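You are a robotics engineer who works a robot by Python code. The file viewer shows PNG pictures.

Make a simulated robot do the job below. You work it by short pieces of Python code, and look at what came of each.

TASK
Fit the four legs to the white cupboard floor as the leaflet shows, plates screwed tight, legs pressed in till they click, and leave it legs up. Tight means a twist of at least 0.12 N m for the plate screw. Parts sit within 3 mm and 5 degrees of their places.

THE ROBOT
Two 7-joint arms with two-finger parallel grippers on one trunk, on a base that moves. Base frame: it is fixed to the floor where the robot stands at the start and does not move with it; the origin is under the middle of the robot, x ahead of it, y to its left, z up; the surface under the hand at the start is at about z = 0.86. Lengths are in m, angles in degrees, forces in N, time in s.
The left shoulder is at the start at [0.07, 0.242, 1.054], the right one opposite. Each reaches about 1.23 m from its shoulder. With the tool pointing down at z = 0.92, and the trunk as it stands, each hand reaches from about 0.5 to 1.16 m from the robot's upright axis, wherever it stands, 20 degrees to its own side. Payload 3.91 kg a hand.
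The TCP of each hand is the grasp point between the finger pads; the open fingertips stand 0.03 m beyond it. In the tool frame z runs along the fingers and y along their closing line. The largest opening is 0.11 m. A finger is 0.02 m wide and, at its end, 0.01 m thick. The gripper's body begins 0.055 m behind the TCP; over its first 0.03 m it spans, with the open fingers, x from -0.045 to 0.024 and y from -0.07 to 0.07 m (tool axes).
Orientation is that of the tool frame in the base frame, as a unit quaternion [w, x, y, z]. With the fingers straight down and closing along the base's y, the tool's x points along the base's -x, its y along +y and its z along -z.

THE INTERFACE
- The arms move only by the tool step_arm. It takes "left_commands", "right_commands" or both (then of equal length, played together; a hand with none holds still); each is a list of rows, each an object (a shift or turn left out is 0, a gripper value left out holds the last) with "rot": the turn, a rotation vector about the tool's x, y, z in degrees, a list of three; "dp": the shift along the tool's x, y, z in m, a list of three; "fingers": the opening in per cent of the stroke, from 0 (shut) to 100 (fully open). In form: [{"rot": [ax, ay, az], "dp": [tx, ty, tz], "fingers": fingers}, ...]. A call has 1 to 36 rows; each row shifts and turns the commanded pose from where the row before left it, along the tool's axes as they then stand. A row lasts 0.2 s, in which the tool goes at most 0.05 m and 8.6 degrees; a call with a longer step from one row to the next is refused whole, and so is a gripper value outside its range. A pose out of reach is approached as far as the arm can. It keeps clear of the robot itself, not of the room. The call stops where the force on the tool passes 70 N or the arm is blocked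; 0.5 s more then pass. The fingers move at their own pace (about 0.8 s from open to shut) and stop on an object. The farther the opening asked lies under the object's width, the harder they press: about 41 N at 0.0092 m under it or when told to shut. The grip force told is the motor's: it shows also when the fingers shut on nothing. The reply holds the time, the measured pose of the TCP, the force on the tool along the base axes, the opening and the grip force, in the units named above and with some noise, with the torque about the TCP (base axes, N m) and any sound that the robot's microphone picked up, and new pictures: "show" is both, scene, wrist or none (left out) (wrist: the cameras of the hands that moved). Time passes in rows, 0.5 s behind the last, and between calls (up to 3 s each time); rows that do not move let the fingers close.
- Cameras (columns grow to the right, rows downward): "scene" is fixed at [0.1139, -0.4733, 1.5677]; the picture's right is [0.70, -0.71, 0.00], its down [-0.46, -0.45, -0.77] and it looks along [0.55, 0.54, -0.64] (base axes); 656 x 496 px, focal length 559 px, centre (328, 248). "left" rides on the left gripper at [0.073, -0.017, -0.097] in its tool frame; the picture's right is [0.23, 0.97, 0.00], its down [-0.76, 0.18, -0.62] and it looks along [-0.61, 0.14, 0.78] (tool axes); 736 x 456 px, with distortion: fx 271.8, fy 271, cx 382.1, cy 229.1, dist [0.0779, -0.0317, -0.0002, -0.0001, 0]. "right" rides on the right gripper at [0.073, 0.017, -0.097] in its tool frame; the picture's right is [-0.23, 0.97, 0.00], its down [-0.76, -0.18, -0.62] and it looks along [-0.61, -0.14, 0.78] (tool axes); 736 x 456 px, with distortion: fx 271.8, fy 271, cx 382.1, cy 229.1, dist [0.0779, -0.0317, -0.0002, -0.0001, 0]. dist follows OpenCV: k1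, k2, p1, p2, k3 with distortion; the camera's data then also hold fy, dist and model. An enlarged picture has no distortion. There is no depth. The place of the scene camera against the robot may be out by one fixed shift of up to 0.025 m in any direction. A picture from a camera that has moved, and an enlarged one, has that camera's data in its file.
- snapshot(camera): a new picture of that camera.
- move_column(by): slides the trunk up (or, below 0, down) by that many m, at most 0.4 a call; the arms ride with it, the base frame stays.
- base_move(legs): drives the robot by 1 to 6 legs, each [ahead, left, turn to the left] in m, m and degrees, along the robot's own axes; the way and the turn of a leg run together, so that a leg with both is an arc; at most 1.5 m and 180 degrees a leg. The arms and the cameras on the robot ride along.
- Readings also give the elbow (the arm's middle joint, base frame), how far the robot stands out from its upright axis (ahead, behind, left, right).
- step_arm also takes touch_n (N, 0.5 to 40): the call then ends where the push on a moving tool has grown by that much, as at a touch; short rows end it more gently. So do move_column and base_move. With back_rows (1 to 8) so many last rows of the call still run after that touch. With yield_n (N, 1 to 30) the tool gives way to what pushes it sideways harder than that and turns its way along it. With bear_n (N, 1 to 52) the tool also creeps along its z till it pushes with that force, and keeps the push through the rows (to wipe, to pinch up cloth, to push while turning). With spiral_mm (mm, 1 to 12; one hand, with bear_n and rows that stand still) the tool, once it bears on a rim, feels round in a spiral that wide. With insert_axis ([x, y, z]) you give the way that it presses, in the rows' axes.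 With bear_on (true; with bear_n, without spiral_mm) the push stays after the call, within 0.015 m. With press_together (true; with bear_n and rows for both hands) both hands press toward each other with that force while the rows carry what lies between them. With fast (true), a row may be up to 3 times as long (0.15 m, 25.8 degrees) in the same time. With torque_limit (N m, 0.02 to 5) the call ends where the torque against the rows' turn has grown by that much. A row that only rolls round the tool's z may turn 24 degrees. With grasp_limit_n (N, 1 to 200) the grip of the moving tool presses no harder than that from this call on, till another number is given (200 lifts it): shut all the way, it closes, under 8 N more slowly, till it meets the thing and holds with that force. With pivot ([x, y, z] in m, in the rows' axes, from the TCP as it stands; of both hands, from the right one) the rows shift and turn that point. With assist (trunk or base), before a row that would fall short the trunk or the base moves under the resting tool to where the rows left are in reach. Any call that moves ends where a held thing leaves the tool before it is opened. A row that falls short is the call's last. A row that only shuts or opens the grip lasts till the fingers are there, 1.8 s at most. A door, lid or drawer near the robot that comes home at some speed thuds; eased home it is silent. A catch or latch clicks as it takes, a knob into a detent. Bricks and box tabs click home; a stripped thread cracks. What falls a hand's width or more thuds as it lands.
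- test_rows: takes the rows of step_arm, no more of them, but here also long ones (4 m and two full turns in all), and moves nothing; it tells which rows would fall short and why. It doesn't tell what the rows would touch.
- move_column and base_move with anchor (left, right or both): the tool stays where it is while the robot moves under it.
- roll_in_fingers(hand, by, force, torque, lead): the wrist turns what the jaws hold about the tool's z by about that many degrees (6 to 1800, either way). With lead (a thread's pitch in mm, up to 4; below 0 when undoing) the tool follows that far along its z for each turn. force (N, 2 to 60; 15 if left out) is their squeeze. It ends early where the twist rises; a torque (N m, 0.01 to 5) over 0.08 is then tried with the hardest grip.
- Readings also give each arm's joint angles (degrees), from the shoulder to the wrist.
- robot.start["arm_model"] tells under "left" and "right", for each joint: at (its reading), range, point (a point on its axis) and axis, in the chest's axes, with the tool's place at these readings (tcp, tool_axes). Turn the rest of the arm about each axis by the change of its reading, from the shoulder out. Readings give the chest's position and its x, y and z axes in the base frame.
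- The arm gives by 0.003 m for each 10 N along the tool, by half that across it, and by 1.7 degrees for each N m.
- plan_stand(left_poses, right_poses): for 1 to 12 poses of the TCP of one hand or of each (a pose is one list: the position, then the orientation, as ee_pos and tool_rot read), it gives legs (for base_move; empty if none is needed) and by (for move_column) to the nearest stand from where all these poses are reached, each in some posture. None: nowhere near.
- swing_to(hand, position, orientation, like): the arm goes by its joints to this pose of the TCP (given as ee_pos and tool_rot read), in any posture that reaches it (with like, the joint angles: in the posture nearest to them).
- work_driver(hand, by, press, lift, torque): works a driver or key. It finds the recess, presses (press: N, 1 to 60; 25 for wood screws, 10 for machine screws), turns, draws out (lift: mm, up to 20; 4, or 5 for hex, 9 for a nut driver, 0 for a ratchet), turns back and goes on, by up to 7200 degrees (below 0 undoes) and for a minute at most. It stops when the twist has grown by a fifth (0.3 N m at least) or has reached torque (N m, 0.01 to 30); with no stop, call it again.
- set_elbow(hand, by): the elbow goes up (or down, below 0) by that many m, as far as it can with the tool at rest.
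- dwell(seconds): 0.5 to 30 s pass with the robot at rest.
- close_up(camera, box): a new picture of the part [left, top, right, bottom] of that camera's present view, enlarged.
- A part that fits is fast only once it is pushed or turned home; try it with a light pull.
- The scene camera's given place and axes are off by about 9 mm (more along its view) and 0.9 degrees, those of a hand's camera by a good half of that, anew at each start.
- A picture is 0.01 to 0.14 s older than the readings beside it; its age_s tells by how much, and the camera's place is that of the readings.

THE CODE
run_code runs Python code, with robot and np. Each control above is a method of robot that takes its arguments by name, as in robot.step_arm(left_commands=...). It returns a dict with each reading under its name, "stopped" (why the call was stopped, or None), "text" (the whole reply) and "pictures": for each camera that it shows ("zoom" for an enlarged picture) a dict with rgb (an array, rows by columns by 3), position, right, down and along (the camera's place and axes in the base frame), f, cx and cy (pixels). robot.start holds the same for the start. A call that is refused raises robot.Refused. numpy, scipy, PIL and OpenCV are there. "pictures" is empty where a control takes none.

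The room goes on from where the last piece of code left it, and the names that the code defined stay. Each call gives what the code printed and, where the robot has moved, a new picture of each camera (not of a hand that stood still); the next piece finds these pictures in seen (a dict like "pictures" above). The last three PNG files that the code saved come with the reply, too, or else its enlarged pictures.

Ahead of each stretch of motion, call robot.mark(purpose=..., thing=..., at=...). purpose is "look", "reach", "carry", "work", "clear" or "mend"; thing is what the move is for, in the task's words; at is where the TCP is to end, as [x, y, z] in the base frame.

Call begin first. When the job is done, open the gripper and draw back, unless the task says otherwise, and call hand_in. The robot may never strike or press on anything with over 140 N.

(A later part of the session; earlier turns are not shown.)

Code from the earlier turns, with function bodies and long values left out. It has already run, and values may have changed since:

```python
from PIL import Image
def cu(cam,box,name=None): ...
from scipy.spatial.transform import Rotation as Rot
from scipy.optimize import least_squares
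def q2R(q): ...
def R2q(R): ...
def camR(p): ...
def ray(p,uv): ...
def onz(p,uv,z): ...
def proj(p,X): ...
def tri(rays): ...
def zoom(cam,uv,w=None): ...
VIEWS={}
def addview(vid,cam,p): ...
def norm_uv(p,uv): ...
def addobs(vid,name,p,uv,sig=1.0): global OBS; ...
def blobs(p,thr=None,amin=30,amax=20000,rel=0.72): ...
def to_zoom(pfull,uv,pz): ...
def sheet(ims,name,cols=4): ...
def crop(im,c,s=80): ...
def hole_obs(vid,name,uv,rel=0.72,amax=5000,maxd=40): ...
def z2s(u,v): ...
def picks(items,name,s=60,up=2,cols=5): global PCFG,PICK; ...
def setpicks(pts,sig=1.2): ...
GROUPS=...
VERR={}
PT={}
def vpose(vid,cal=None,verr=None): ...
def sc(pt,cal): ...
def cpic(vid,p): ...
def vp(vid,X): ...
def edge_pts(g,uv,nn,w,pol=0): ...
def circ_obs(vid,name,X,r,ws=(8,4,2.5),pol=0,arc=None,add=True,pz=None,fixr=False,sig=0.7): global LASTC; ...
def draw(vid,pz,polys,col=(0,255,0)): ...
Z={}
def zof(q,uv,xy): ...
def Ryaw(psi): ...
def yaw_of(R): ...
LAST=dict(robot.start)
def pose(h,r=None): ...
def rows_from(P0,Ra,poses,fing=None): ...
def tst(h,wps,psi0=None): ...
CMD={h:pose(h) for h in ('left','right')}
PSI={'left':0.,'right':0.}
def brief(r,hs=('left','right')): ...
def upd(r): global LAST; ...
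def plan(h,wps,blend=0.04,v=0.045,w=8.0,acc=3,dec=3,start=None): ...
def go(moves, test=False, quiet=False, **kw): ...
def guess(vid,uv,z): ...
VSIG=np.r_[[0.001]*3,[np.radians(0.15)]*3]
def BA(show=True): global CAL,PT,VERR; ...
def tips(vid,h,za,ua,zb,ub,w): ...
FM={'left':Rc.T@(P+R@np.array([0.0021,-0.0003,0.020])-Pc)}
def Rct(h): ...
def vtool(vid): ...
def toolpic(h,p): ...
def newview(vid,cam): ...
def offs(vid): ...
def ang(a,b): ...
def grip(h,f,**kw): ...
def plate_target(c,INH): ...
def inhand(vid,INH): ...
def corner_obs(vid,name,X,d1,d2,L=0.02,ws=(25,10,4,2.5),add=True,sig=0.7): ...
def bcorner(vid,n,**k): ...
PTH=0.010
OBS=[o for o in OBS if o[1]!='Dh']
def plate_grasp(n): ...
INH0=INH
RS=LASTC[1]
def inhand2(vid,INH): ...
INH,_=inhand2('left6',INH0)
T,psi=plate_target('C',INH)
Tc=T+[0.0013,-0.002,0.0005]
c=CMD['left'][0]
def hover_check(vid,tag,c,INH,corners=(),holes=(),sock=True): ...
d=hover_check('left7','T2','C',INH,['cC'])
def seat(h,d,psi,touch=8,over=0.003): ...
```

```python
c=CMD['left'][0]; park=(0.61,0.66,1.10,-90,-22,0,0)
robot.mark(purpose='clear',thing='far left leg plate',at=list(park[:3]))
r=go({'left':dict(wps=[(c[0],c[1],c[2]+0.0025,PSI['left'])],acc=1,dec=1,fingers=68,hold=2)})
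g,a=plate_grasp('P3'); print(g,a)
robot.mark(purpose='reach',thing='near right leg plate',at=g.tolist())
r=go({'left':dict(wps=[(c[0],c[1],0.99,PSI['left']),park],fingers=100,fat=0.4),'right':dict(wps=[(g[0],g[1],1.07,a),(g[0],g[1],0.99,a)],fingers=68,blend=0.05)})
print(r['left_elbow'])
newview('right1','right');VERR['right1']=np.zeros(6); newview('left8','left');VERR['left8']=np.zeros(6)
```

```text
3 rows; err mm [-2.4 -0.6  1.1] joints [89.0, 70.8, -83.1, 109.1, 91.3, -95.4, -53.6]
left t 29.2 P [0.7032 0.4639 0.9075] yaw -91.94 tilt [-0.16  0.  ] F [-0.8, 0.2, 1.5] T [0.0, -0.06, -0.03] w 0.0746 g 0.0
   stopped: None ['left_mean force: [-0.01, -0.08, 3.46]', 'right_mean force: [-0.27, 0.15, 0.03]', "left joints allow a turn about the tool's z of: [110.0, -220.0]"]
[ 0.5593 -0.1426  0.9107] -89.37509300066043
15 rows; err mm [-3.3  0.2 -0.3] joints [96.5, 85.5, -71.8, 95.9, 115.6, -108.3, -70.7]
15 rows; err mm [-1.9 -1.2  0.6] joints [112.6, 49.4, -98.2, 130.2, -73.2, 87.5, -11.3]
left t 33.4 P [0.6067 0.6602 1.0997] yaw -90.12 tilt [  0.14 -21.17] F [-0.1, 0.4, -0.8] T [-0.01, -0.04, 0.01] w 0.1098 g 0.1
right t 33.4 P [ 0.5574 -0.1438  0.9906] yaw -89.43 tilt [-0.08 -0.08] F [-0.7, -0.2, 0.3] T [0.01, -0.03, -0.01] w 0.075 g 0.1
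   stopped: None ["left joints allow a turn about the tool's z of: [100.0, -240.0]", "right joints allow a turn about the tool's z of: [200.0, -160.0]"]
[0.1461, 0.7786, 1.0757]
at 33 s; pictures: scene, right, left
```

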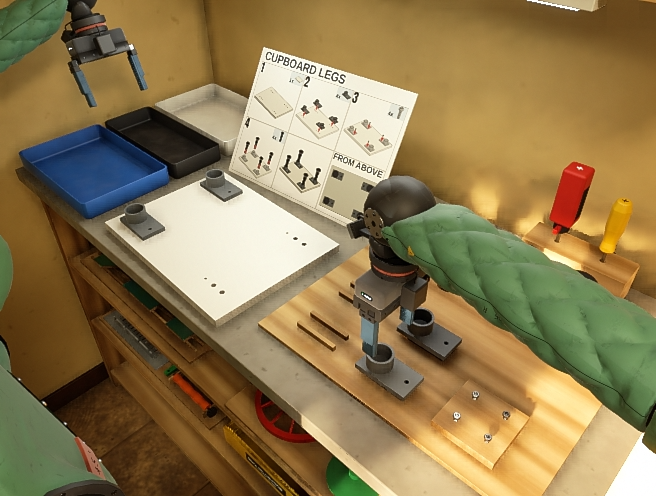

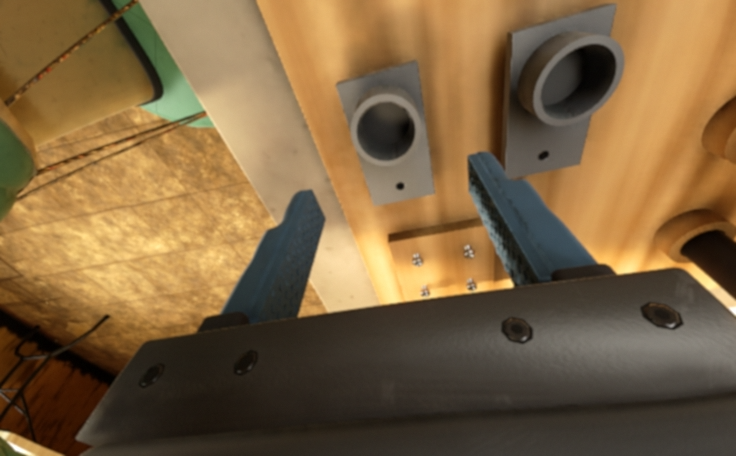

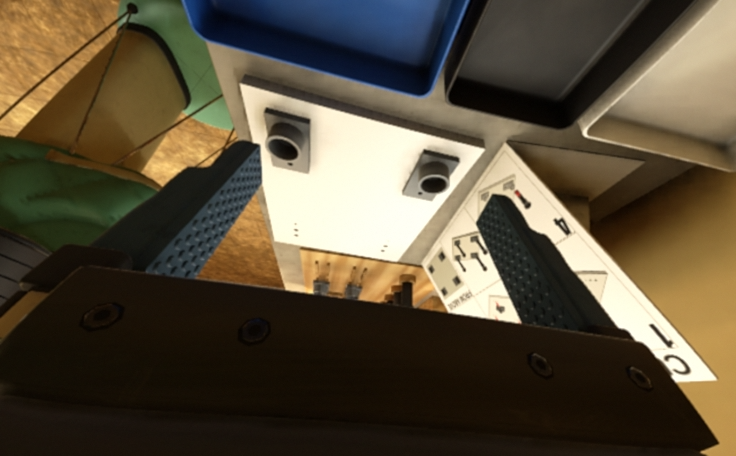

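```python
ims=[]
for n,uv in (('P3h',(400,186)),('P4h',(544,155))): ims.append(circ_obs('right1',n,guess('right1',uv,PT[n][2]),0.0036,pol=1))
for n,uv in (('P3s',(383.5,132)),('P4s',(577,84))): ims.append(circ_obs('right1',n,guess('right1',uv,PT[n][2]),0.018,pol=1,ws=(20,10,4,2.5)))
for c in 'CD':
    PT[c+'h']=PT[c+'2']+[0,0,PTH]; PT[c+'s']=PT[c+'0']+[0,0,PTH+0.024]
    for vid in('scene0','left8'):
        ims.append(circ_obs(vid,c+'h',PT[c+'h'],0.0036,pol=1,ws=(8,5,3,2.5))); ims.append(circ_obs(vid,c+'s',PT[c+'s'],0.018,pol=1,ws=(8,5,3,2.5)))
for n in('A0','A1','A2','B0','B1','B2'): ims.append(hole_obs('left8',n,vp('left8',PT[n]),maxd=15))
for n in ('cA','cB'): ims.append(bcorner('left8',n,ws=(10,4,2.5)))
for n in('A0','B0'): circ_obs('scene0',n,PT[n],0.0051,pol=1,add=False); print((LASTC[0]-PT[n])*1000)
sheet(ims,'a.png',5)
GROUPS['onh']=['Ah','Bh','Ch','Dh'];GROUPS['ons']=['As','Bs','Cs','Ds']
BA(['A0','B0','C0','C2','Ch','Cs','D0','D2','Dh','Ds','P3h','P3s'])
Z['rf1']=zoom('right',(305,215)); Z['rf2']=zoom('right',(485,175)); Z['sf']=zoom('scene',(388,338))
sheet([Z['rf1']['rgb'],Z['rf2']['rgb']],'b.png',1);Image.fromarray(Z['sf']['rgb']).save('c.png')
```

```text
right1 P3h [ 0.5583 -0.1839  0.8975] r 0.0036 med 0.21
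right1 P4h [ 0.663  -0.1823  0.8975] r 0.0035 med 0.24
right1 P3s [ 0.5576 -0.132   0.9216] r 0.0178 med 0.02
right1 P4s [ 0.662  -0.1305  0.9217] r 0.0178 med 0.03
scene0 Ch [0.7033 0.4267 0.8958] r 0.0035 med 0.01
scene0 Cs [0.7051 0.4789 0.9198] r 0.0179 med 0.0
left8 Ch [0.7023 0.4317 0.8958] r 0.0035 med 0.04
left8 Cs [0.7063 0.4824 0.9198] r 0.0191 med 0.2
scene0 Dh [0.5043 0.4338 0.8958] r 0.0035 med 0.03
scene0 Ds [0.5061 0.4861 0.9198] r 0.0179 med 0.0
left8 Dh [0.5037 0.4386 0.8958] r 0.0035 med 0.21
left8 Ds [0.5046 0.4852 0.9198] r 0.0188 med 0.75
left8 cA [0.4431 0.142  0.8858] [-1.2  4.4  0. ]
left8 cB [0.7426 0.1319 0.8858] [-1.  4.  0.]
scene0 A0 [0.4958 0.1859 0.8858] r 0.0051 med 0.0
[0.0257 0.0771 0.    ]
scene0 B0 [0.6953 0.1795 0.8858] r 0.0051 med 0.0
[0.0068 0.0723 0.    ]
cost 39.0 rms 0.44 [('scene0', 'Cs', array([ 0.9, -3.3]))]
scene [-17.5  -1.4 -10.1] [1.18 0.27 0.41]
left [0.6 2.2 4.7] [-0.12  0.11  0.26]
right [-2.9  1.2  3.8] [-0.23 -0.53  0.17]
left7 [ 0.5 -0.4 -0.5] [ 0.04  0.03 -0.02]
right1 [ 0.6 -0.5 -0.2] [ 0.07 -0.06  0.03]
left8 [-0.4  0.3  1.3] [-0.08  0.07 -0.01]
A0 [0.4951 0.1861 0.883 ] [0.8 0.8 1.9]
B0 [0.6955 0.1794 0.8831] [0.8 0.7 1.9]
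C0 [0.7056 0.4796 0.883 ] [0.8 0.9 1.9]
C2 [0.7039 0.4276 0.8831] [0.8 0.8 1.9]
Ch [0.7036 0.4276 0.8925] [0.8 0.9 1.8]
Cs [0.7064 0.48   0.9176] [0.9 0.9 1.8]
D0 [0.5055 0.4861 0.883 ] [0.8 1.  1.9]
D2 [0.5037 0.4342 0.883 ] [0.8 0.9 1.9]
Dh [0.504  0.435  0.8925] [0.8 0.9 1.8]
Ds [0.5053 0.4842 0.9184] [0.8 1.  1.8]
P3h [ 0.5588 -0.1821  0.8946] [0.9 0.9 1.9]
P3s [ 0.5583 -0.13    0.9188] [0.8 0.8 1.9]
at 33 s; pictures: a.png, b.png, c.png
```

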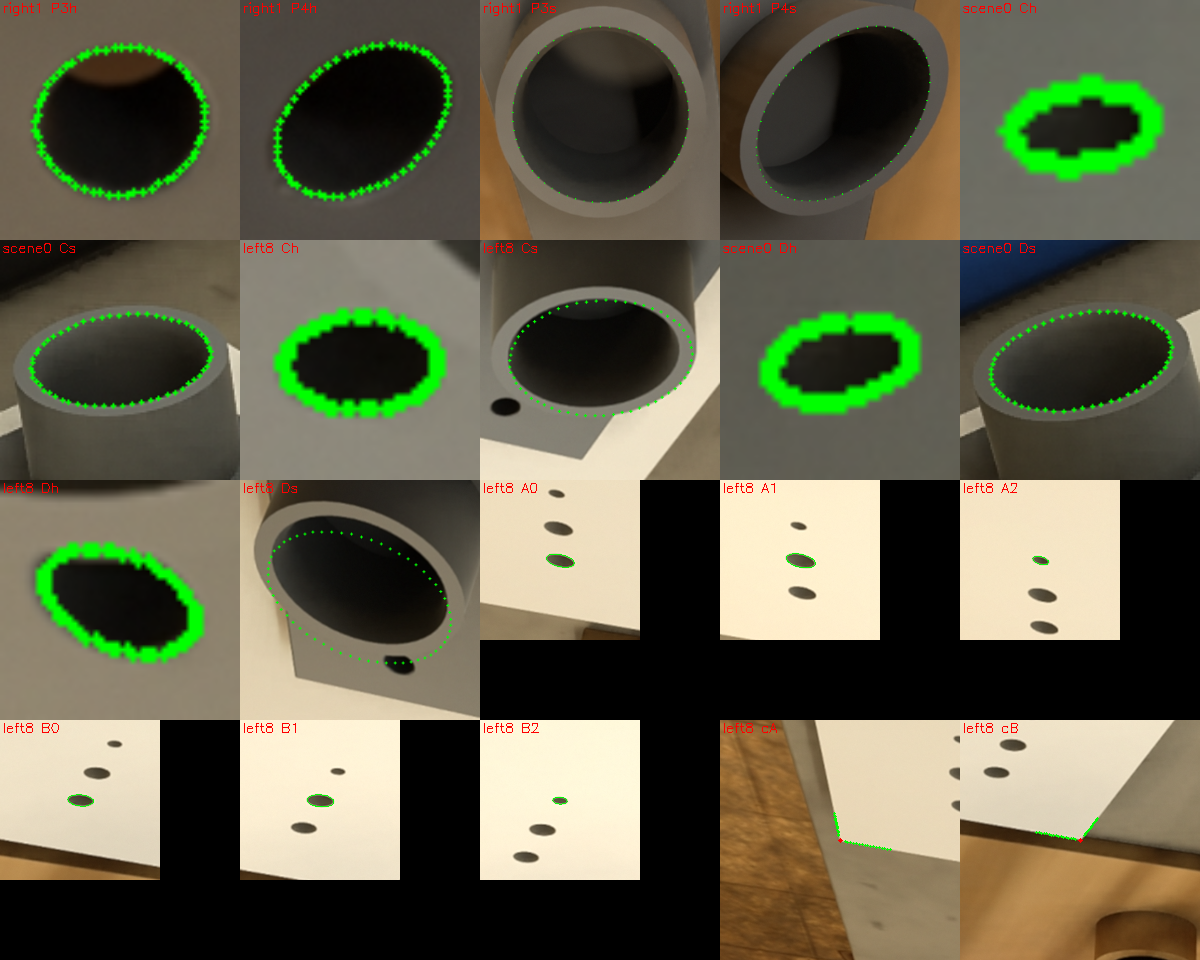

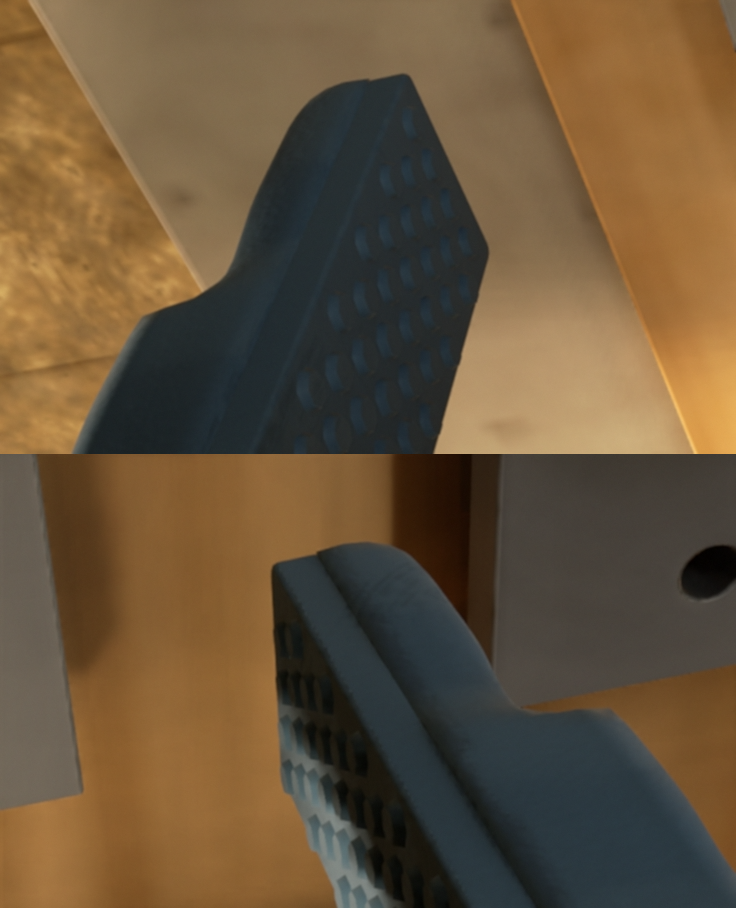

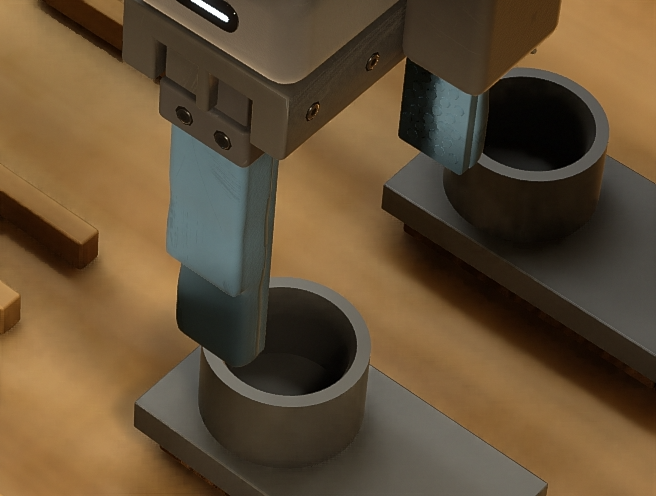

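```python
OBS=[o for o in OBS if not(o[0]=='left8' and o[1] in('Cs','Ds'))]
BA(False)
ims=[circ_obs('left8',c+'s',PT[c+'0']+[0,0,0.034],0.018,pol=1,ws=(6,4,3,2.5)) for c in 'CD']; sheet(ims,'a.png',2)
BA(['A0','B0','C0','C2','Ch','Cs','D0','D2','Dh','Ds','P3h','P3s'])
t1=tips('right1','right',Z['rf1'],(409,72),Z['rf2'],(272,109),0.075); t2=tips('right1','right',Z['rf1'],(490,251),Z['rf2'],(283,337),0.075); print(t1,t2)
P,R=pose('right'); qs=cpic('scene0',Z['sf']); ql=cpic('right1',Z['rf2'])
for us,ul in (((398,138),(272,109)),((460,176),(283,337))):
    X,e=tri([ray(qs,us),ray(ql,ul)]); print(X,R.T@(X-P),e)
Z['drv']=zoom('scene',(580,205),130); Image.fromarray(Z['drv']['rgb']).save('b.png')
for v in ('left1','left2','left3','left4','left5','left7','left8'): offs(v)
```

```text
cost 19.7 rms 0.2 []
scene [-16.4  -1.7  -9.8] [1.12 0.21 0.4 ]
left [0.5 2.3 5.3] [-0.05  0.08  0.21]
right [-2.8  1.2  4.4] [-0.21 -0.51  0.12]
left7 [ 0.1 -0.6 -0.4] [ 0.04  0.01 -0.04]
right1 [ 0.7 -0.6 -0.2] [ 0.06 -0.05  0.04]
left8 [0.3 1.  1.3] [-0.02  0.04  0.01]
left8 Cs [0.7052 0.4797 0.9163] r 0.0179 med 0.0
left8 Ds [0.5055 0.487  0.9163] r 0.0179 med 0.01
cost 19.9 rms 0.2 []
scene [-16.2  -1.7  -9.8] [1.12 0.2  0.4 ]
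left [0.5 2.3 5.3] [-0.05  0.07  0.21]
right [-2.9  1.2  4.5] [-0.2  -0.5   0.12]
left7 [ 0.1 -0.6 -0.4] [ 0.04  0.01 -0.04]
right1 [ 0.7 -0.6 -0.2] [ 0.06 -0.05  0.04]
left8 [0.4 1.  1.4] [-0.02  0.03  0.02]
A0 [0.495  0.1858 0.8822] [0.8 0.8 1.9]
B0 [0.6953 0.1793 0.8822] [0.8 0.7 1.9]
C0 [0.705  0.4794 0.8822] [0.8 0.9 1.9]
C2 [0.7034 0.4274 0.8822] [0.8 0.8 1.9]
Ch [0.7034 0.4274 0.8919] [0.8 0.9 1.8]
Cs [0.7053 0.4796 0.9161] [0.9 0.9 1.8]
D0 [0.505  0.4859 0.8822] [0.8 1.  1.9]
D2 [0.5032 0.434  0.8822] [0.8 0.9 1.9]
Dh [0.5039 0.4345 0.8919] [0.8 0.9 1.8]
Ds [0.5055 0.4868 0.9161] [0.8 1.  1.8]
P3h [ 0.559  -0.1824  0.894 ] [0.9 0.9 1.9]
P3s [ 0.5584 -0.1304  0.9183] [0.8 0.8 1.9]
(array([ 0.0124, -0.0366,  0.0227]), array([0.0124, 0.0384, 0.0227])) (array([-0.0066, -0.0367,  0.0226]), array([-0.0081,  0.0383,  0.0226]))
[ 0.5962 -0.1324  0.9651] [0.0111 0.0389 0.0255] [np.float64(4.0566289767097684e-05), np.float64(4.056628976731328e-05)]
[ 0.5958 -0.1524  0.9664] [-0.0089  0.0383  0.0241] [np.float64(0.00034974674777992116), np.float64(0.000349746747780022)]
left1 vis [ 0.5518 -0.0005  0.9967] cmd-vis [ 1.2 -1.5  3.3] [-0.36  0.02  0.04] read-vis [ 0.2 -1.3  4. ] [ 0.04 -0.06  0.02]
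left2 vis [ 0.5565 -0.0025  0.9087] cmd-vis [ 1.2 -1.6  3.5] [-0.55 -0.18  0.02] read-vis [-1.1 -1.5  3.9] [-0.06 -0.01  0.13]
left3 vis [0.5063 0.4167 0.9557] cmd-vis [ 2.4 -2.9  4.4] [-0.03 -0.04  0.01] read-vis [-0.2 -1.9  3.3] [ 0.05 -0.12  0.09]
left4 vis [0.5043 0.4732 0.9212] cmd-vis [ 2.3 -2.1  3.2] [-0.12 -0.07 -0.02] read-vis [-0.7 -1.4  2.5] [-0.04 -0.15  0.07]
left5 vis [0.505  0.4742 0.9063] cmd-vis [ 1.8 -2.4  3.3] [-0.07 -0.05  0.03] read-vis [ 1.1 -1.7  3.7] [0.01 0.03 0.07]
left7 vis [0.705  0.465  0.9204] cmd-vis [ 1.1 -1.7  1.9] [-0.12 -0.17 -0.05] read-vis [-0.1 -3.3  3. ] [-0.12 -0.01 -0.01]
left8 vis [0.6073 0.6601 1.0963] cmd-vis [ 2.7 -0.1  3.7] [-0.19  0.02  0.19] read-vis [-0.6  0.1  3.4] [ 0.13 -0.16  0.14]
at 33 s; pictures: a.png, b.png
```

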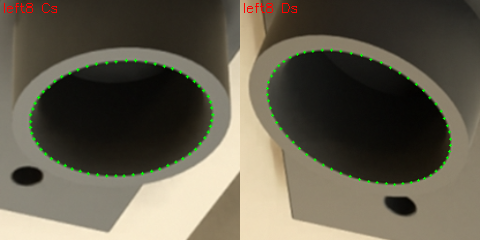

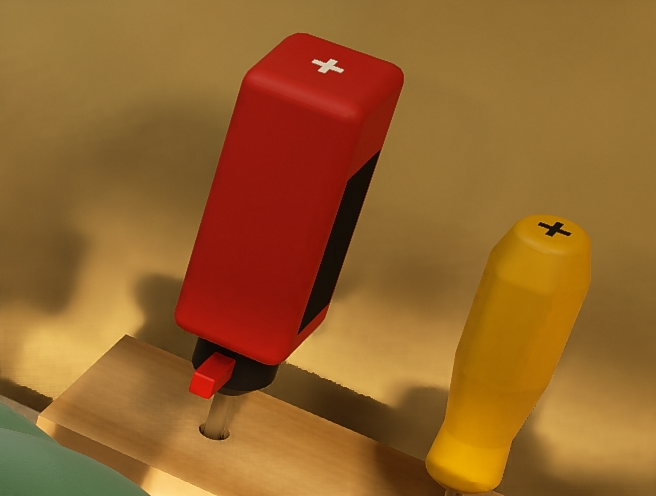

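```python
Pc,Rc=vpose('right1'); FM['right']=Rc.T@(P+R@np.array([0.0016,0.0011,0.0242])-Pc)
off=offs('right1'); g,a=plate_grasp('P3'); g=g+off
r=go({'right':dict(wps=[(g[0],g[1],g[2]+0.035,a),(*g,a)],v=0.025,blend=0.02)})
r=grip('right',0)
newview('right2','right');VERR['right2']=VERR['right1'].copy()
RS=0.01805
INH,ims=inhand2('right2',INH0)
for n,rr in (('P4h',0.0036),('P4s',0.018)): ims.append(circ_obs('right2',n,PT[n],rr,pol=1,ws=(25,15,8,4,2.5)))
sheet(ims,'a.png',4); BA(False); off=offs('right2')
T,psi=plate_target('A',INH); psi%=360; Tc=T+off; c=CMD['right'][0]
mv={'right':dict(wps=[(c[0],c[1],0.985,PSI['right']),(Tc[0],Tc[1],0.975,psi),(Tc[0],Tc[1],Tc[2]+0.015,psi)],blend=0.03,acc=4,dec=5)}
go(mv,test=True)
```

```text
right1 vis [ 0.5585 -0.1421  0.9864] cmd-vis [ 0.9 -0.4  3.6] [ 0.24 -0.06  0.12] read-vis [-1.1 -1.7  4.2] [0.16 0.02 0.06]
6 rows; err mm [-1.8  0.8  0.9] joints [107.9, 49.5, -102.9, 131.9, -81.1, 82.9, -10.0]
right t 35.0 P [ 0.5576 -0.143   0.9117] yaw -89.43 tilt [-0.08 -0.08] F [-0.5, 0.4, -0.2] T [0.01, 0.0, 0.02] w 0.075 g 0.1
   stopped: None ["right joints allow a turn about the tool's z of: [180.0, -160.0]"]
right t 36.0 P [ 0.5573 -0.143   0.9114] yaw -89.43 tilt [-0.24 -0.24] F [-0.8, -0.4, 0.2] T [-0.01, -0.03, 0.04] w 0.0508 g 41.0
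   stopped: None ['left_mean force: [-0.05, 0.12, 0.07]', 'right_mean force: [-0.28, -0.03, 0.28]', "right joints allow a turn about the tool's z of: [180.0, -160.0]"]
right2 inhs [ 0.5578 -0.1299  0.9186] r 0.0181 med 0.07
right2 inhh [ 0.5583 -0.1813  0.8954] r 0.0038 med 0.23
{'h': array([-0.039 , -0.0007,  0.0137]), 's': array([ 0.0125, -0.0008, -0.01  ])}
right2 P4h [ 0.6651 -0.1809  0.8941] r 0.0036 med 0.29
right2 P4s [ 0.6648 -0.1287  0.9183] r 0.0181 med 0.05
cost 20.6 rms 0.19 []
scene [-16.2  -1.8  -9.3] [1.12 0.2  0.4 ]
left [0.5 2.3 5.3] [-0.05  0.08  0.21]
right [-2.6  0.9  4.8] [-0.2  -0.49  0.1 ]
right1 [ 0.5 -0.5 -0.6] [ 0.06 -0.07  0.05]
left8 [0.4 1.  1.5] [-0.03  0.03  0.01]
right2 [ 0.2 -0.2  0.7] [ 0.01  0.02 -0.03]
right2 vis [ 0.5584 -0.1432  0.9081] cmd-vis [ 1.  -0.6  2.7] [ 0.25 -0.21  0.07] read-vis [-1.1  0.2  3.3] [0.01 0.03 0.04]
target [0.4948 0.1991 0.906 ] [0.4947 0.1985 0.9063] 87.89858668932914 88.03627535166935 88.0956085694893
28 rows; every row is in reach
at 36 s; pictures: scene, right, a.png
```

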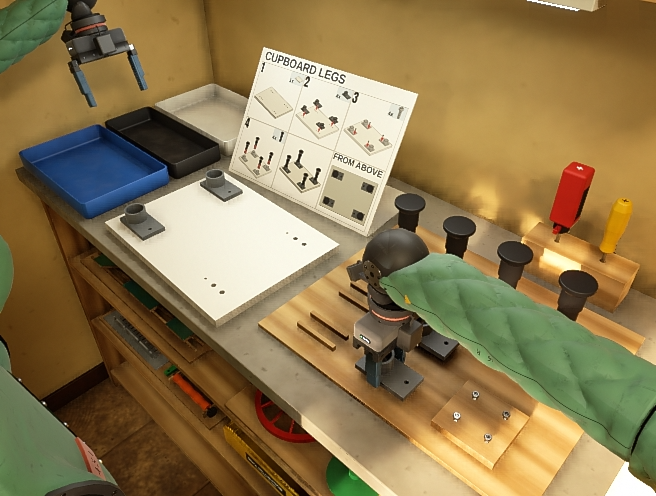

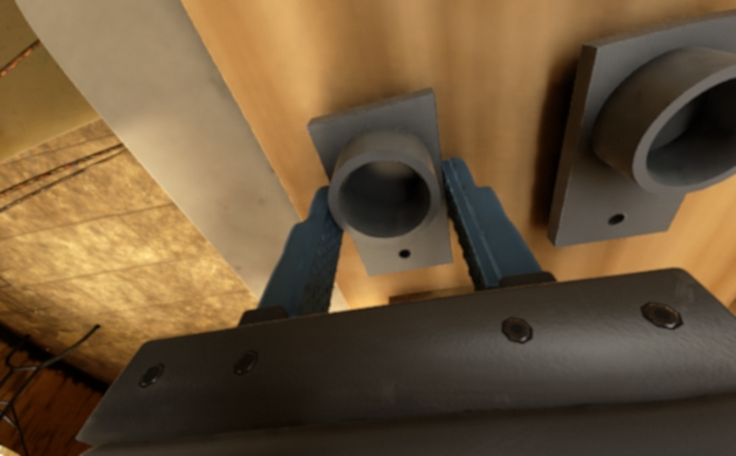

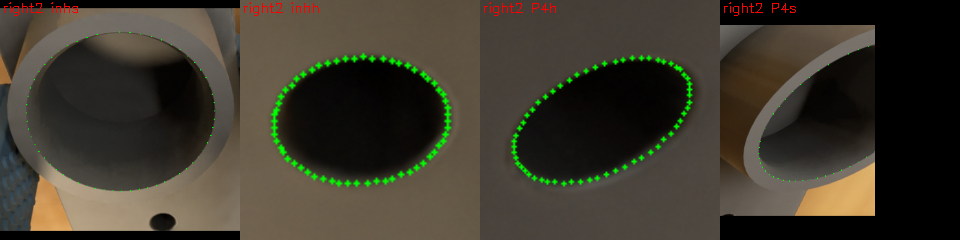

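```python
FM['right']=FM['right']+Rct('right').T@np.array([0,-0.00075,0])
for k in INH: INH[k]=INH[k]+[0,0.00075,0]
Tc=plate_target('A',INH)[0]+[0.0012,-0.0005,0.003]
mv={'right':dict(wps=[(c[0],c[1],0.985,PSI['right']),(Tc[0],Tc[1],0.975,psi),(Tc[0],Tc[1],Tc[2]+0.015,psi)],blend=0.03,acc=4,dec=5,w=8.4)}
robot.mark(purpose='carry',thing='leg plate to the near right corner of the cupboard floor',at=Tc.tolist())
r=go(mv)
newview('right3','right');VERR['right3']=np.zeros(6)
print({n:vp('right3',PT[n]).round() for n in ('cA','cB','B0','B1','B2')})
```

```text
target [0.4955 0.1991 0.906 ] [0.4954 0.1985 0.9063] 87.89858668932914 88.03627535166935 88.0956085694893
27 rows; err mm [-3.7 -2.4 -0.9] joints [96.5, 9.6, -88.0, 117.5, -83.1, 89.5, -159.9]
right t 41.8 P [0.493  0.1959 0.9233] yaw 87.89 tilt [-0.24  0.09] F [0.8, -0.1, -0.9] T [0.04, -0.01, 0.0] w 0.0508 g 40.3
   stopped: None ["right joints allow a turn about the tool's z of: [360.0, -10.0]"]
{'cA': array([480.,   6.]), 'cB': array([-58., 179.]), 'B0': array([ 65., 229.]), 'B1': array([101., 258.]), 'B2': array([132., 283.])}
at 42 s; pictures: scene, right
```

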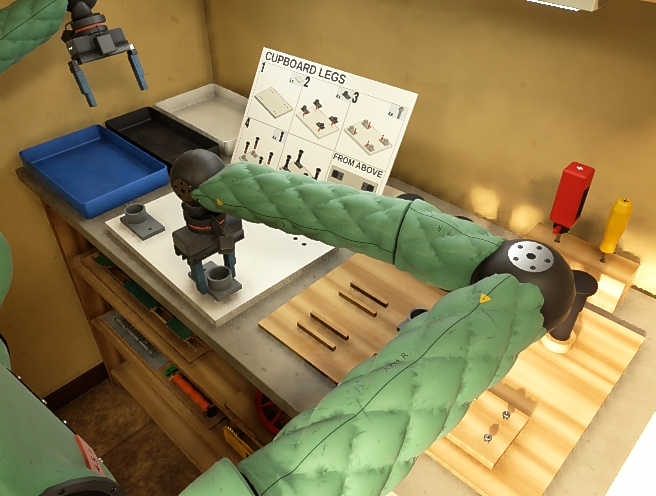

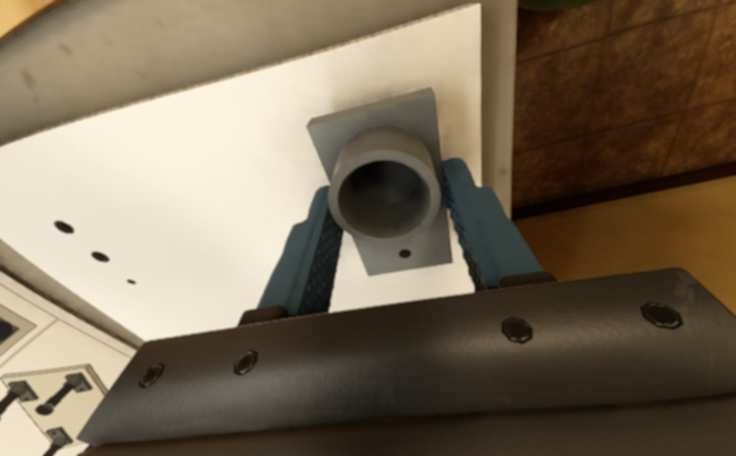

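```python
print(LAST['right_elbow'])
NL=[8]
def leftview(feats):
    prev='left%d'%NL[0]; NL[0]+=1; vid='left%d'%NL[0]; newview(vid,'left'); VERR[vid]=VERR[prev].copy(); ims=[]
    for n in feats:
        if n[0]=='c': ims.append(bcorner(vid,n,ws=(14,8,4,2.5)))
        else: ims.append(hole_obs(vid,n,vp(vid,PT[n]),maxd=16,rel=0.6 if n[1]=='h' else 0.72))
    fitview(vid); return vid,ims
def fitview(vid):
    ob=[o for o in OBS if o[0]==vid]
    def f(x):
        P,R=vpose(vid,None,{vid:x}); r=[x/VSIG]
        for o in ob: c=R.T@(PT[o[1]]-P); r.append((c[:2]/c[2]-o[2])/o[3])
        return np.concatenate(r)
    s=least_squares(f,VERR[vid],x_scale=1e-3); VERR[vid]=s.x; print('fit',vid,round(s.cost,1),(s.x[:3]*1000).round(1),np.degrees(s.x[3:]).round(2))
def hover_check2(vid,tag,c,INH,corners=(),holes=(),lf=()):
    ims=[bcorner(vid,n,L=0.03) for n in corners]
    for n in holes: ims.append(hole_obs(vid,n,vp(vid,PT[n]),amax=12000))
    fitview(vid); lv,i2=leftview(lf); ims+=i2
    Pv,Rv=vtool(vid)
    for k,rr,vs in (('h',0.0036,(vid,lv)),('s',0.018,(vid,'scene0',lv))):
        PT[tag+k]=Pv+Rv@INH[k]
        for v in vs: ims.append(circ_obs(v,tag+k,PT[tag+k],rr,pol=1,ws=(10,5,2.5) if v==vid else (4,3,2.5)))
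    sheet(ims,'a.png',5)
    BA([c+'0',c+'2',tag+'h',tag+'s']); offs(vid); Pv,Rv=vtool(vid)
    print('in hand',Rv.T@(PT[tag+'h']-Pv))
    d=PT[c+'2']+[0,0,PTH]-PT[tag+'h']; print('to go h',d*1000)
    d2=PT[c+'0']+[0,0,PTH+0.024]-PT[tag+'s']; print('to go s',d2*1000); return 0.25*d+0.75*d2
d=hover_check2('right3','T3','A',INH,['cA'],['B0','B1','B2'],['Ch','Dh','B0','B1','B2','cB'])
```

```text
[0.6039, -0.2971, 1.1145]
right3 cA [0.4433 0.137  0.8824] [-0.1 -0.7  0. ]
fit right3 1.9 [0.1 0.8 0.4] [ 0.08  0.02 -0.04]
left9 cB [0.7437 0.1274 0.8824] [ 0.2 -0.4  0. ]
fit left9 2.1 [0.6 1.  1.3] [-0.02  0.    0.02]
right3 T3h [0.4955 0.2355 0.9061] r 0.0035 med 0.21
left9 T3h [0.4955 0.2366 0.9061] r 0.0035 med 0.01
right3 T3s [0.494  0.1841 0.9297] r 0.018 med 0.22
scene0 T3s [0.4941 0.1842 0.9297] r 0.0179 med 0.01
left9 T3s [0.4935 0.183  0.9297] r 0.0179 med 0.2
cost 23.2 rms 0.2 []
scene [-15.8  -1.   -9.1] [1.13 0.18 0.38]
left [0.5 1.8 6.1] [-0.04  0.1   0.19]
right [-2.6  0.7  5.7] [-0.17 -0.48  0.06]
right2 [ 0.3 -0.3  0.7] [ 0.01  0.03 -0.04]
right3 [0.1 0.1 0.3] [ 0.03 -0.01 -0.04]
left9 [0.4 0.6 1. ] [-0.03  0.01  0.  ]
A0 [0.4951 0.1858 0.8813] [0.5 0.6 1.7]
A2 [0.4968 0.2379 0.8813] [0.5 0.6 1.7]
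T3h [0.4954 0.2355 0.9048] [0.6 0.7 1.8]
T3s [0.4938 0.1836 0.9291] [0.5 0.6 1.8]
right3 vis [0.4943 0.1965 0.9186] cmd-vis [2.4 1.8 5.5] [-0.19 -0.29  0.06] read-vis [-1.3 -0.6  4.7] [-0.1  -0.05  0.06]
in hand [-0.039   0.0003  0.014 ]
to go h [  1.4067   2.3595 -13.4702]
to go s [  1.2329   2.1771 -13.7818]
at 42 s; pictures: a.png
```

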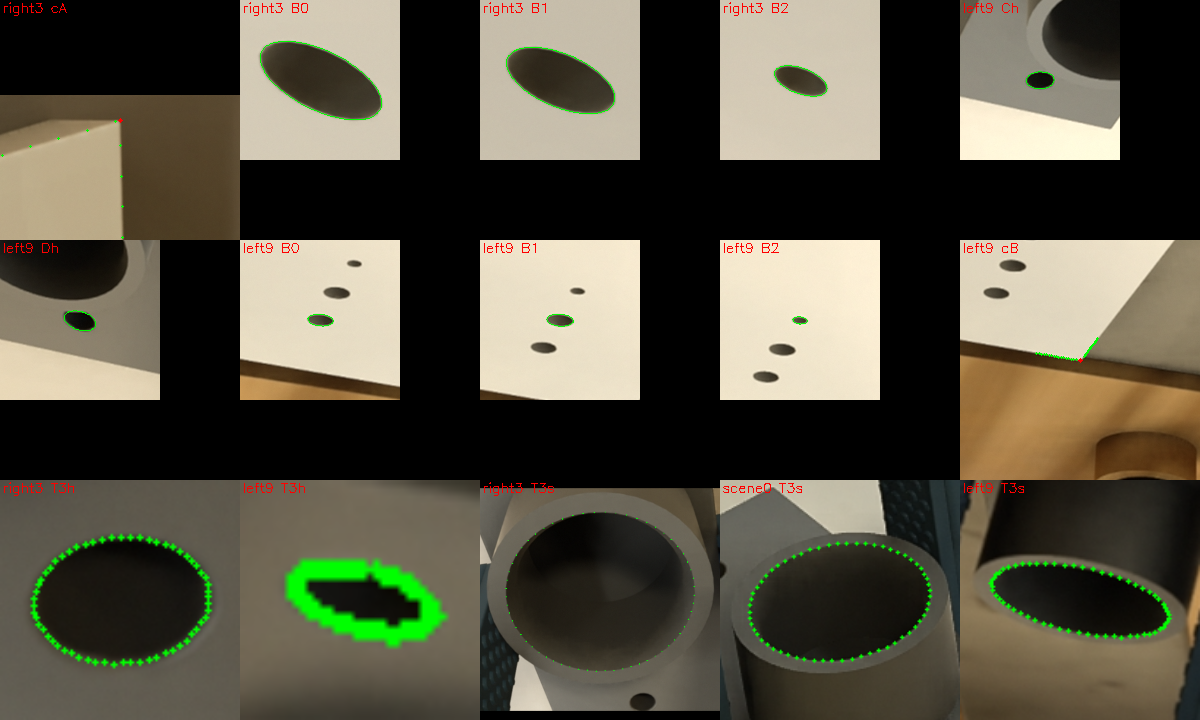

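```python
r=seat('right',d,psi-0.1)
Image.fromarray(zoom('scene',vp('scene0',PT['A0']+[0,0,0.01]),80)['rgb']).save('b.png')
circ_obs('scene0','x',PT['A0']+[0,0,0.034],0.018,pol=1,ws=(8,5,3,2.5),add=False); print((LASTC[0]-PT['A0'])*1000)
Image.fromarray(zoom('left',vp('left9',PT['A1']+[0,0,0.01]),80)['rgb']).save('c.png')
```

```text
6 rows; err mm [-0.5 -2.   2.6] joints [95.7, 9.3, -88.8, 117.1, -84.1, 89.1, -160.1]
right t 43.6 P [0.4975 0.1985 0.9101] yaw 87.89 tilt [-0.41 -0.07] F [-2.1, -1.6, -1.6] T [-0.04, 0.06, 0.05] w 0.0508 g 40.8
   stopped: stopped in row 6 (right hand): the force on the tool changed by as much as was asked; the commanded pose now lies on the row's line, as far along as the tool got ["right joints allow a turn about the tool's z of: [360.0, -10.0]", "stopped in row 6 (right hand): the force on the tool changed by as much as was asked; the commanded pose now lies on the row's line, as far along as the tool got"]
went down -13.199999999999989 of -13.70388376280901
scene0 x [0.4962 0.1868 0.9153] r 0.0179 med 0.12
[ 1.1528  1.085  34.    ]
at 44 s; pictures: scene, right, b.png, c.png
```

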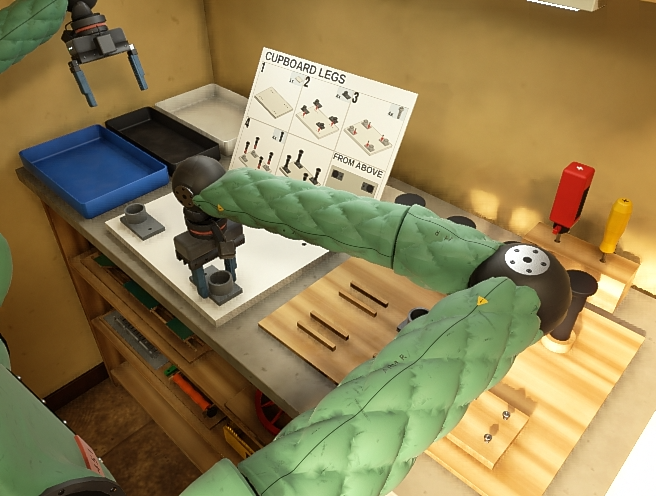

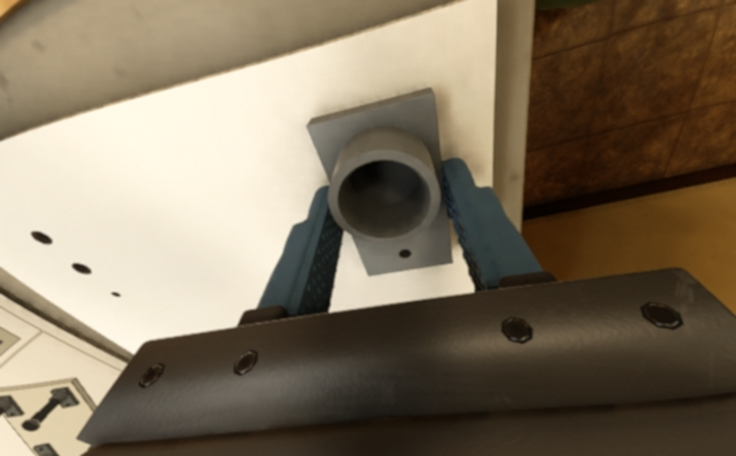

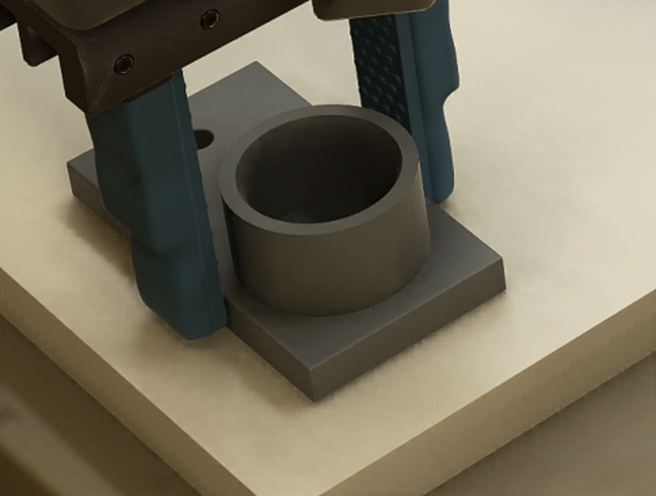

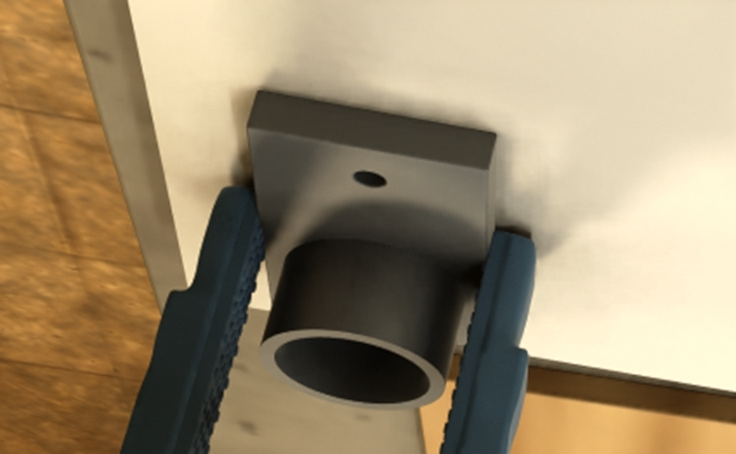

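```python
c=CMD['right'][0]
robot.mark(purpose='clear',thing='near right leg plate',at=[c[0],c[1],0.98])
r=grip('right',68)
g,a=plate_grasp('P4'); g=g+offs('right2')
robot.mark(purpose='reach',thing='far right leg plate',at=g.tolist())
r=go({'right':dict(wps=[(c[0],c[1],0.99,PSI['right']),(g[0],g[1],0.995,a),(*g,a)],blend=0.035,dec=5,w=8.4)})
r=grip('right',0)
newview('right4','right');VERR['right4']=VERR['right2'].copy()
ims=[circ_obs('scene0','x',PT['A0']+[0,0,0.034],0.018,pol=1,ws=(8,5,3,2.5),add=False)]; print((LASTC[0]-PT['A0'])*1000)
for n in('B0',): circ_obs('scene0',n,PT[n],0.0051,pol=1,add=False); print((LASTC[0]-PT[n])*1000)
ims.append(bcorner('scene0','cA',add=False,ws=(6,4,2.5)))
INH,i2=inhand2('right4',INH); sheet(ims+i2,'a.png',4); offs('right4')
T,psi=plate_target('B',INH); psi%=360; Tc=T+[0.0017,0.0012,0.005]; c=CMD['right'][0]
mv={'right':dict(wps=[(c[0],c[1],0.975,PSI['right']),(Tc[0],Tc[1],0.975,psi),(Tc[0],Tc[1],Tc[2]+0.015,psi)],blend=0.03,acc=4,dec=5,w=8.4)}
go(mv,test=True)
```

```text
right t 44.5 P [0.497  0.199  0.9102] yaw 87.89 tilt [-0.49 -0.15] F [0.3, -0.4, 0.2] T [0.01, 0.04, 0.0] w 0.0747 g 0.1
   stopped: None ['left_mean force: [0.32, 0.14, 0.0]', 'right_mean force: [-0.75, -0.54, -0.05]', "right joints allow a turn about the tool's z of: [360.0, -10.0]"]
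right2 vis [ 0.5578 -0.1434  0.9072] cmd-vis [ 1.7 -0.4  3.6] [ 0.25 -0.21  0.06] read-vis [-0.5  0.4  4.2] [0.01 0.03 0.03]
27 rows; err mm [-1.6 -0.2 -0.5] joints [105.3, 45.7, -102.2, 118.6, -81.5, 83.8, -19.3]
right t 50.3 P [ 0.6639 -0.1426  0.9095] yaw -89.35 tilt [-0.16 -0.16] F [0.5, 0.9, 1.1] T [0.05, -0.02, 0.03] w 0.0747 g 0.0
   stopped: None ["right joints allow a turn about the tool's z of: [190.0, -150.0]"]
right t 51.6 P [ 0.6639 -0.1425  0.9094] yaw -89.35 tilt [-0.24 -0.08] F [-0.4, -0.2, -0.5] T [0.02, 0.0, 0.01] w 0.0508 g 41.7
   stopped: None ['left_mean force: [-0.01, -0.08, -0.13]', 'right_mean force: [-0.27, -0.03, 0.23]', "right joints allow a turn about the tool's z of: [190.0, -150.0]"]
scene0 x [0.4957 0.1865 0.9153] r 0.0179 med 0.0
[ 0.6273  0.7003 34.    ]
scene0 B0 [0.6953 0.1795 0.8813] r 0.0051 med 0.0
[-0.0348  0.0932  0.    ]
scene0 cA [0.4434 0.1374 0.8814] [ 0. -0.  0.]
right4 inhs [ 0.663  -0.1313  0.9135] r 0.0186 med 0.06
right4 inhh [ 0.6641 -0.1812  0.8926] r 0.0038 med 0.18
{'h': array([-0.0389,  0.0001,  0.0112]), 's': array([ 0.0126, -0.0002, -0.0125])}
right4 vis [ 0.6636 -0.1423  0.9036] cmd-vis [ 1.8 -0.1  6.4] [ 0.26 -0.17  0.17] read-vis [ 0.3 -0.2  5.8] [0.18 0.07 0.02]
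target [0.6957 0.1926 0.9024] [0.6957 0.1919 0.9028] 87.89303358870664 88.18218257518541 88.16681653252039
27 rows; right hand would fall short: row 24, 25 (row 24: joint 7 at its end (1 is at the shoulder); short by 0.014 m and 7.0 degrees; another posture of the arm reaches the last pose; with assist the robot looks for a place from which the rows are in reach)
at 52 s; pictures: scene, right, a.png
```

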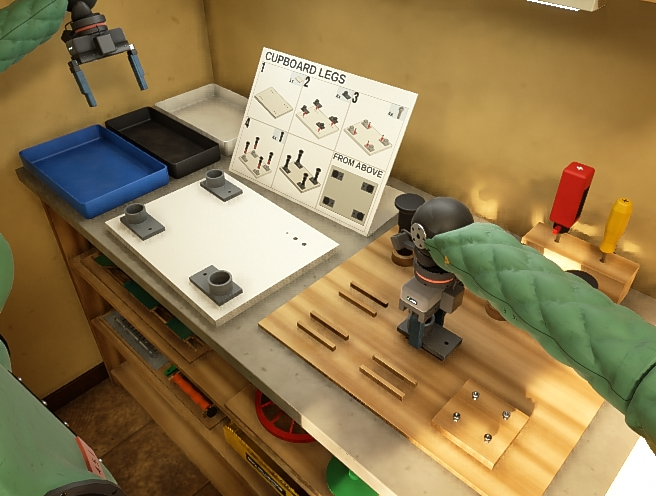

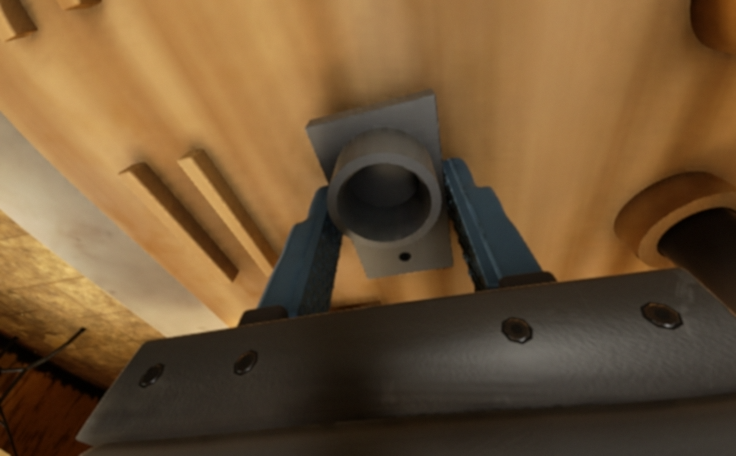

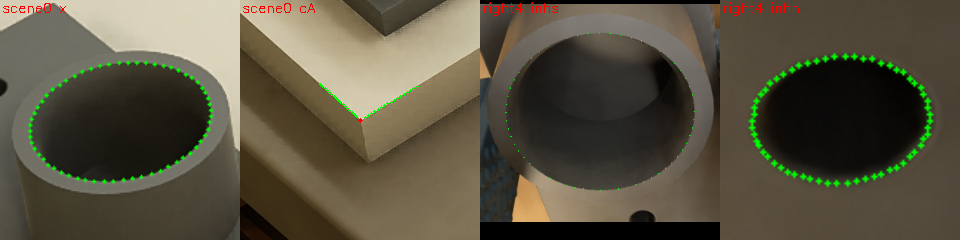

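```python
AM=robot.start['arm_model']
def fk(h,q,r=None,dz=0):
    r=r or LAST; m=AM[h]; R=np.eye(3); t=np.zeros(3); pts=[]
    for i in range(7):
        a=np.array(m['axis'][i]); a=a/np.linalg.norm(a); p=np.array(m['point'][i]); pts.append(R@p+t)
        Ri=Rot.from_rotvec(a*np.radians(q[i]-m['at'][i])).as_matrix(); t=R@(p-Ri@p)+t; R=R@Ri
    C=np.array(r['chest axes']).T; c0=np.array(r['chest position'])+[0,0,dz]
    return C@(R@m['tcp']+t)+c0, C@R@np.array(m['tool_axes']).T, np.array(pts)@C.T+c0
P,R,pts=fk('right',LAST['right_joint angles']); print(P,pose('right')[0],yaw_of(R),pts[3],LAST['right_elbow'],R[:,2])
def ik(h,P,R,ez,q0,dz=0):
    def f(q):
        p,r,pts=fk(h,q,dz=dz); return np.r_[(p-P)*1000,Rot.from_matrix(r@R.T).as_rotvec(degrees=True)*5,(pts[3,2]-ez)*1000]
    s=least_squares(f,q0); return s.x,fk(h,s.x,dz=dz)[2],s.cost
for ez in (1.0,1.05,1.1,1.15,1.2,1.25,1.3):
    q,pts,cst=ik('right',Tc,Ryaw(psi),ez,[96.5,9.6,-88,117,-83,89,-160]); print(ez,q.round(1),pts[3],round(cst,3))
mv2={'right':dict(wps=[(c[0],c[1],0.975,PSI['right']),(Tc[0],Tc[1],0.975,psi-360),(Tc[0],Tc[1],Tc[2]+0.015,psi-360)],blend=0.03,acc=4,dec=5,w=8.4)}
go(mv2,test=True)
```

```text
[ 0.6546 -0.1438  0.9175] [ 0.6639 -0.1425  0.9094] -89.38101186518153 [ 0.4593 -0.6021  1.1554] [0.459, -0.6056, 1.1524] [ 0.0054 -0.0031 -1.0001]
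1.0 [  83.1    8.9  -77.4   93.8  -96.1  101.7 -184.4] [ 0.6049 -0.2887  1.    ] 0.0
1.05 [  88.9    9.8  -84.2   93.8  -90.6   95.5 -184.1] [ 0.607  -0.2966  1.05  ] 0.0
1.1 [  94.7   10.1  -91.    93.8  -85.3   89.4 -184.3] [ 0.605  -0.2985  1.1   ] 0.0
1.15 [ 100.5    9.6  -97.9   93.8  -79.9   83.2 -185.1] [ 0.5989 -0.2945  1.15  ] 0.0
1.2 [ 106.4    8.5 -104.8   93.8  -74.1   77.  -186.5] [ 0.5885 -0.2843  1.2   ] 0.0
1.25 [ 112.4    6.5 -112.    93.7  -67.6   70.6 -188.8] [ 0.5732 -0.2669  1.25  ] 0.0
1.3 [ 118.6    3.5 -119.5   93.7  -59.8   64.  -192.4] [ 0.5518 -0.2406  1.3   ] 0.0
27 rows; every row is in reach
at 52 s; pictures: scene
```

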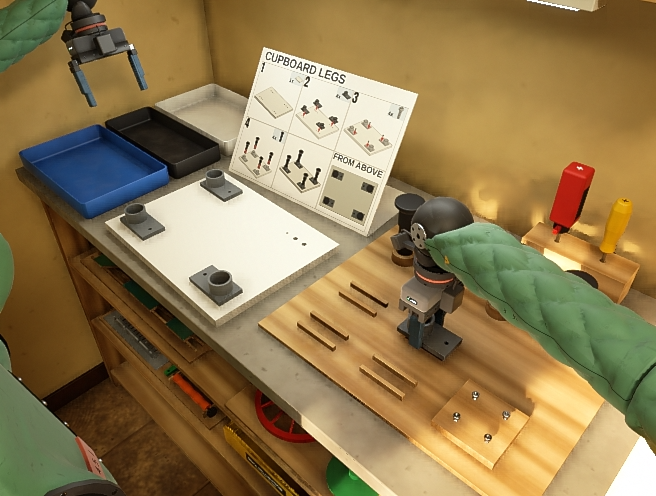

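```python
robot.mark(purpose='carry',thing='leg plate to the far right corner of the cupboard floor',at=Tc.tolist())
psi-=360
r=go({'right':dict(wps=[(c[0],c[1],0.985,PSI['right']),(0.665,0.06,0.985,-195),(Tc[0]-0.003,Tc[1]-0.01,0.965,-261)],blend=[0.03,0.08],acc=4,dec=3,w=8.4)})
print(r['right_elbow'])
```

```text
25 rows; err mm [-2.9 -2.1 -1.1] joints [119.2, 8.1, -112.4, 96.2, -61.7, 71.0, 158.7]
right t 57.2 P [0.6915 0.1813 0.9639] yaw 98.92 tilt [-0.24 -0.1 ] F [1.2, 0.1, -1.1] T [0.04, 0.02, 0.0] w 0.0508 g 41.3
   stopped: None ["right joints allow a turn about the tool's z of: [40.0, -330.0]"]
[0.5483, -0.285, 1.3063]
at 57 s; pictures: scene, right
```

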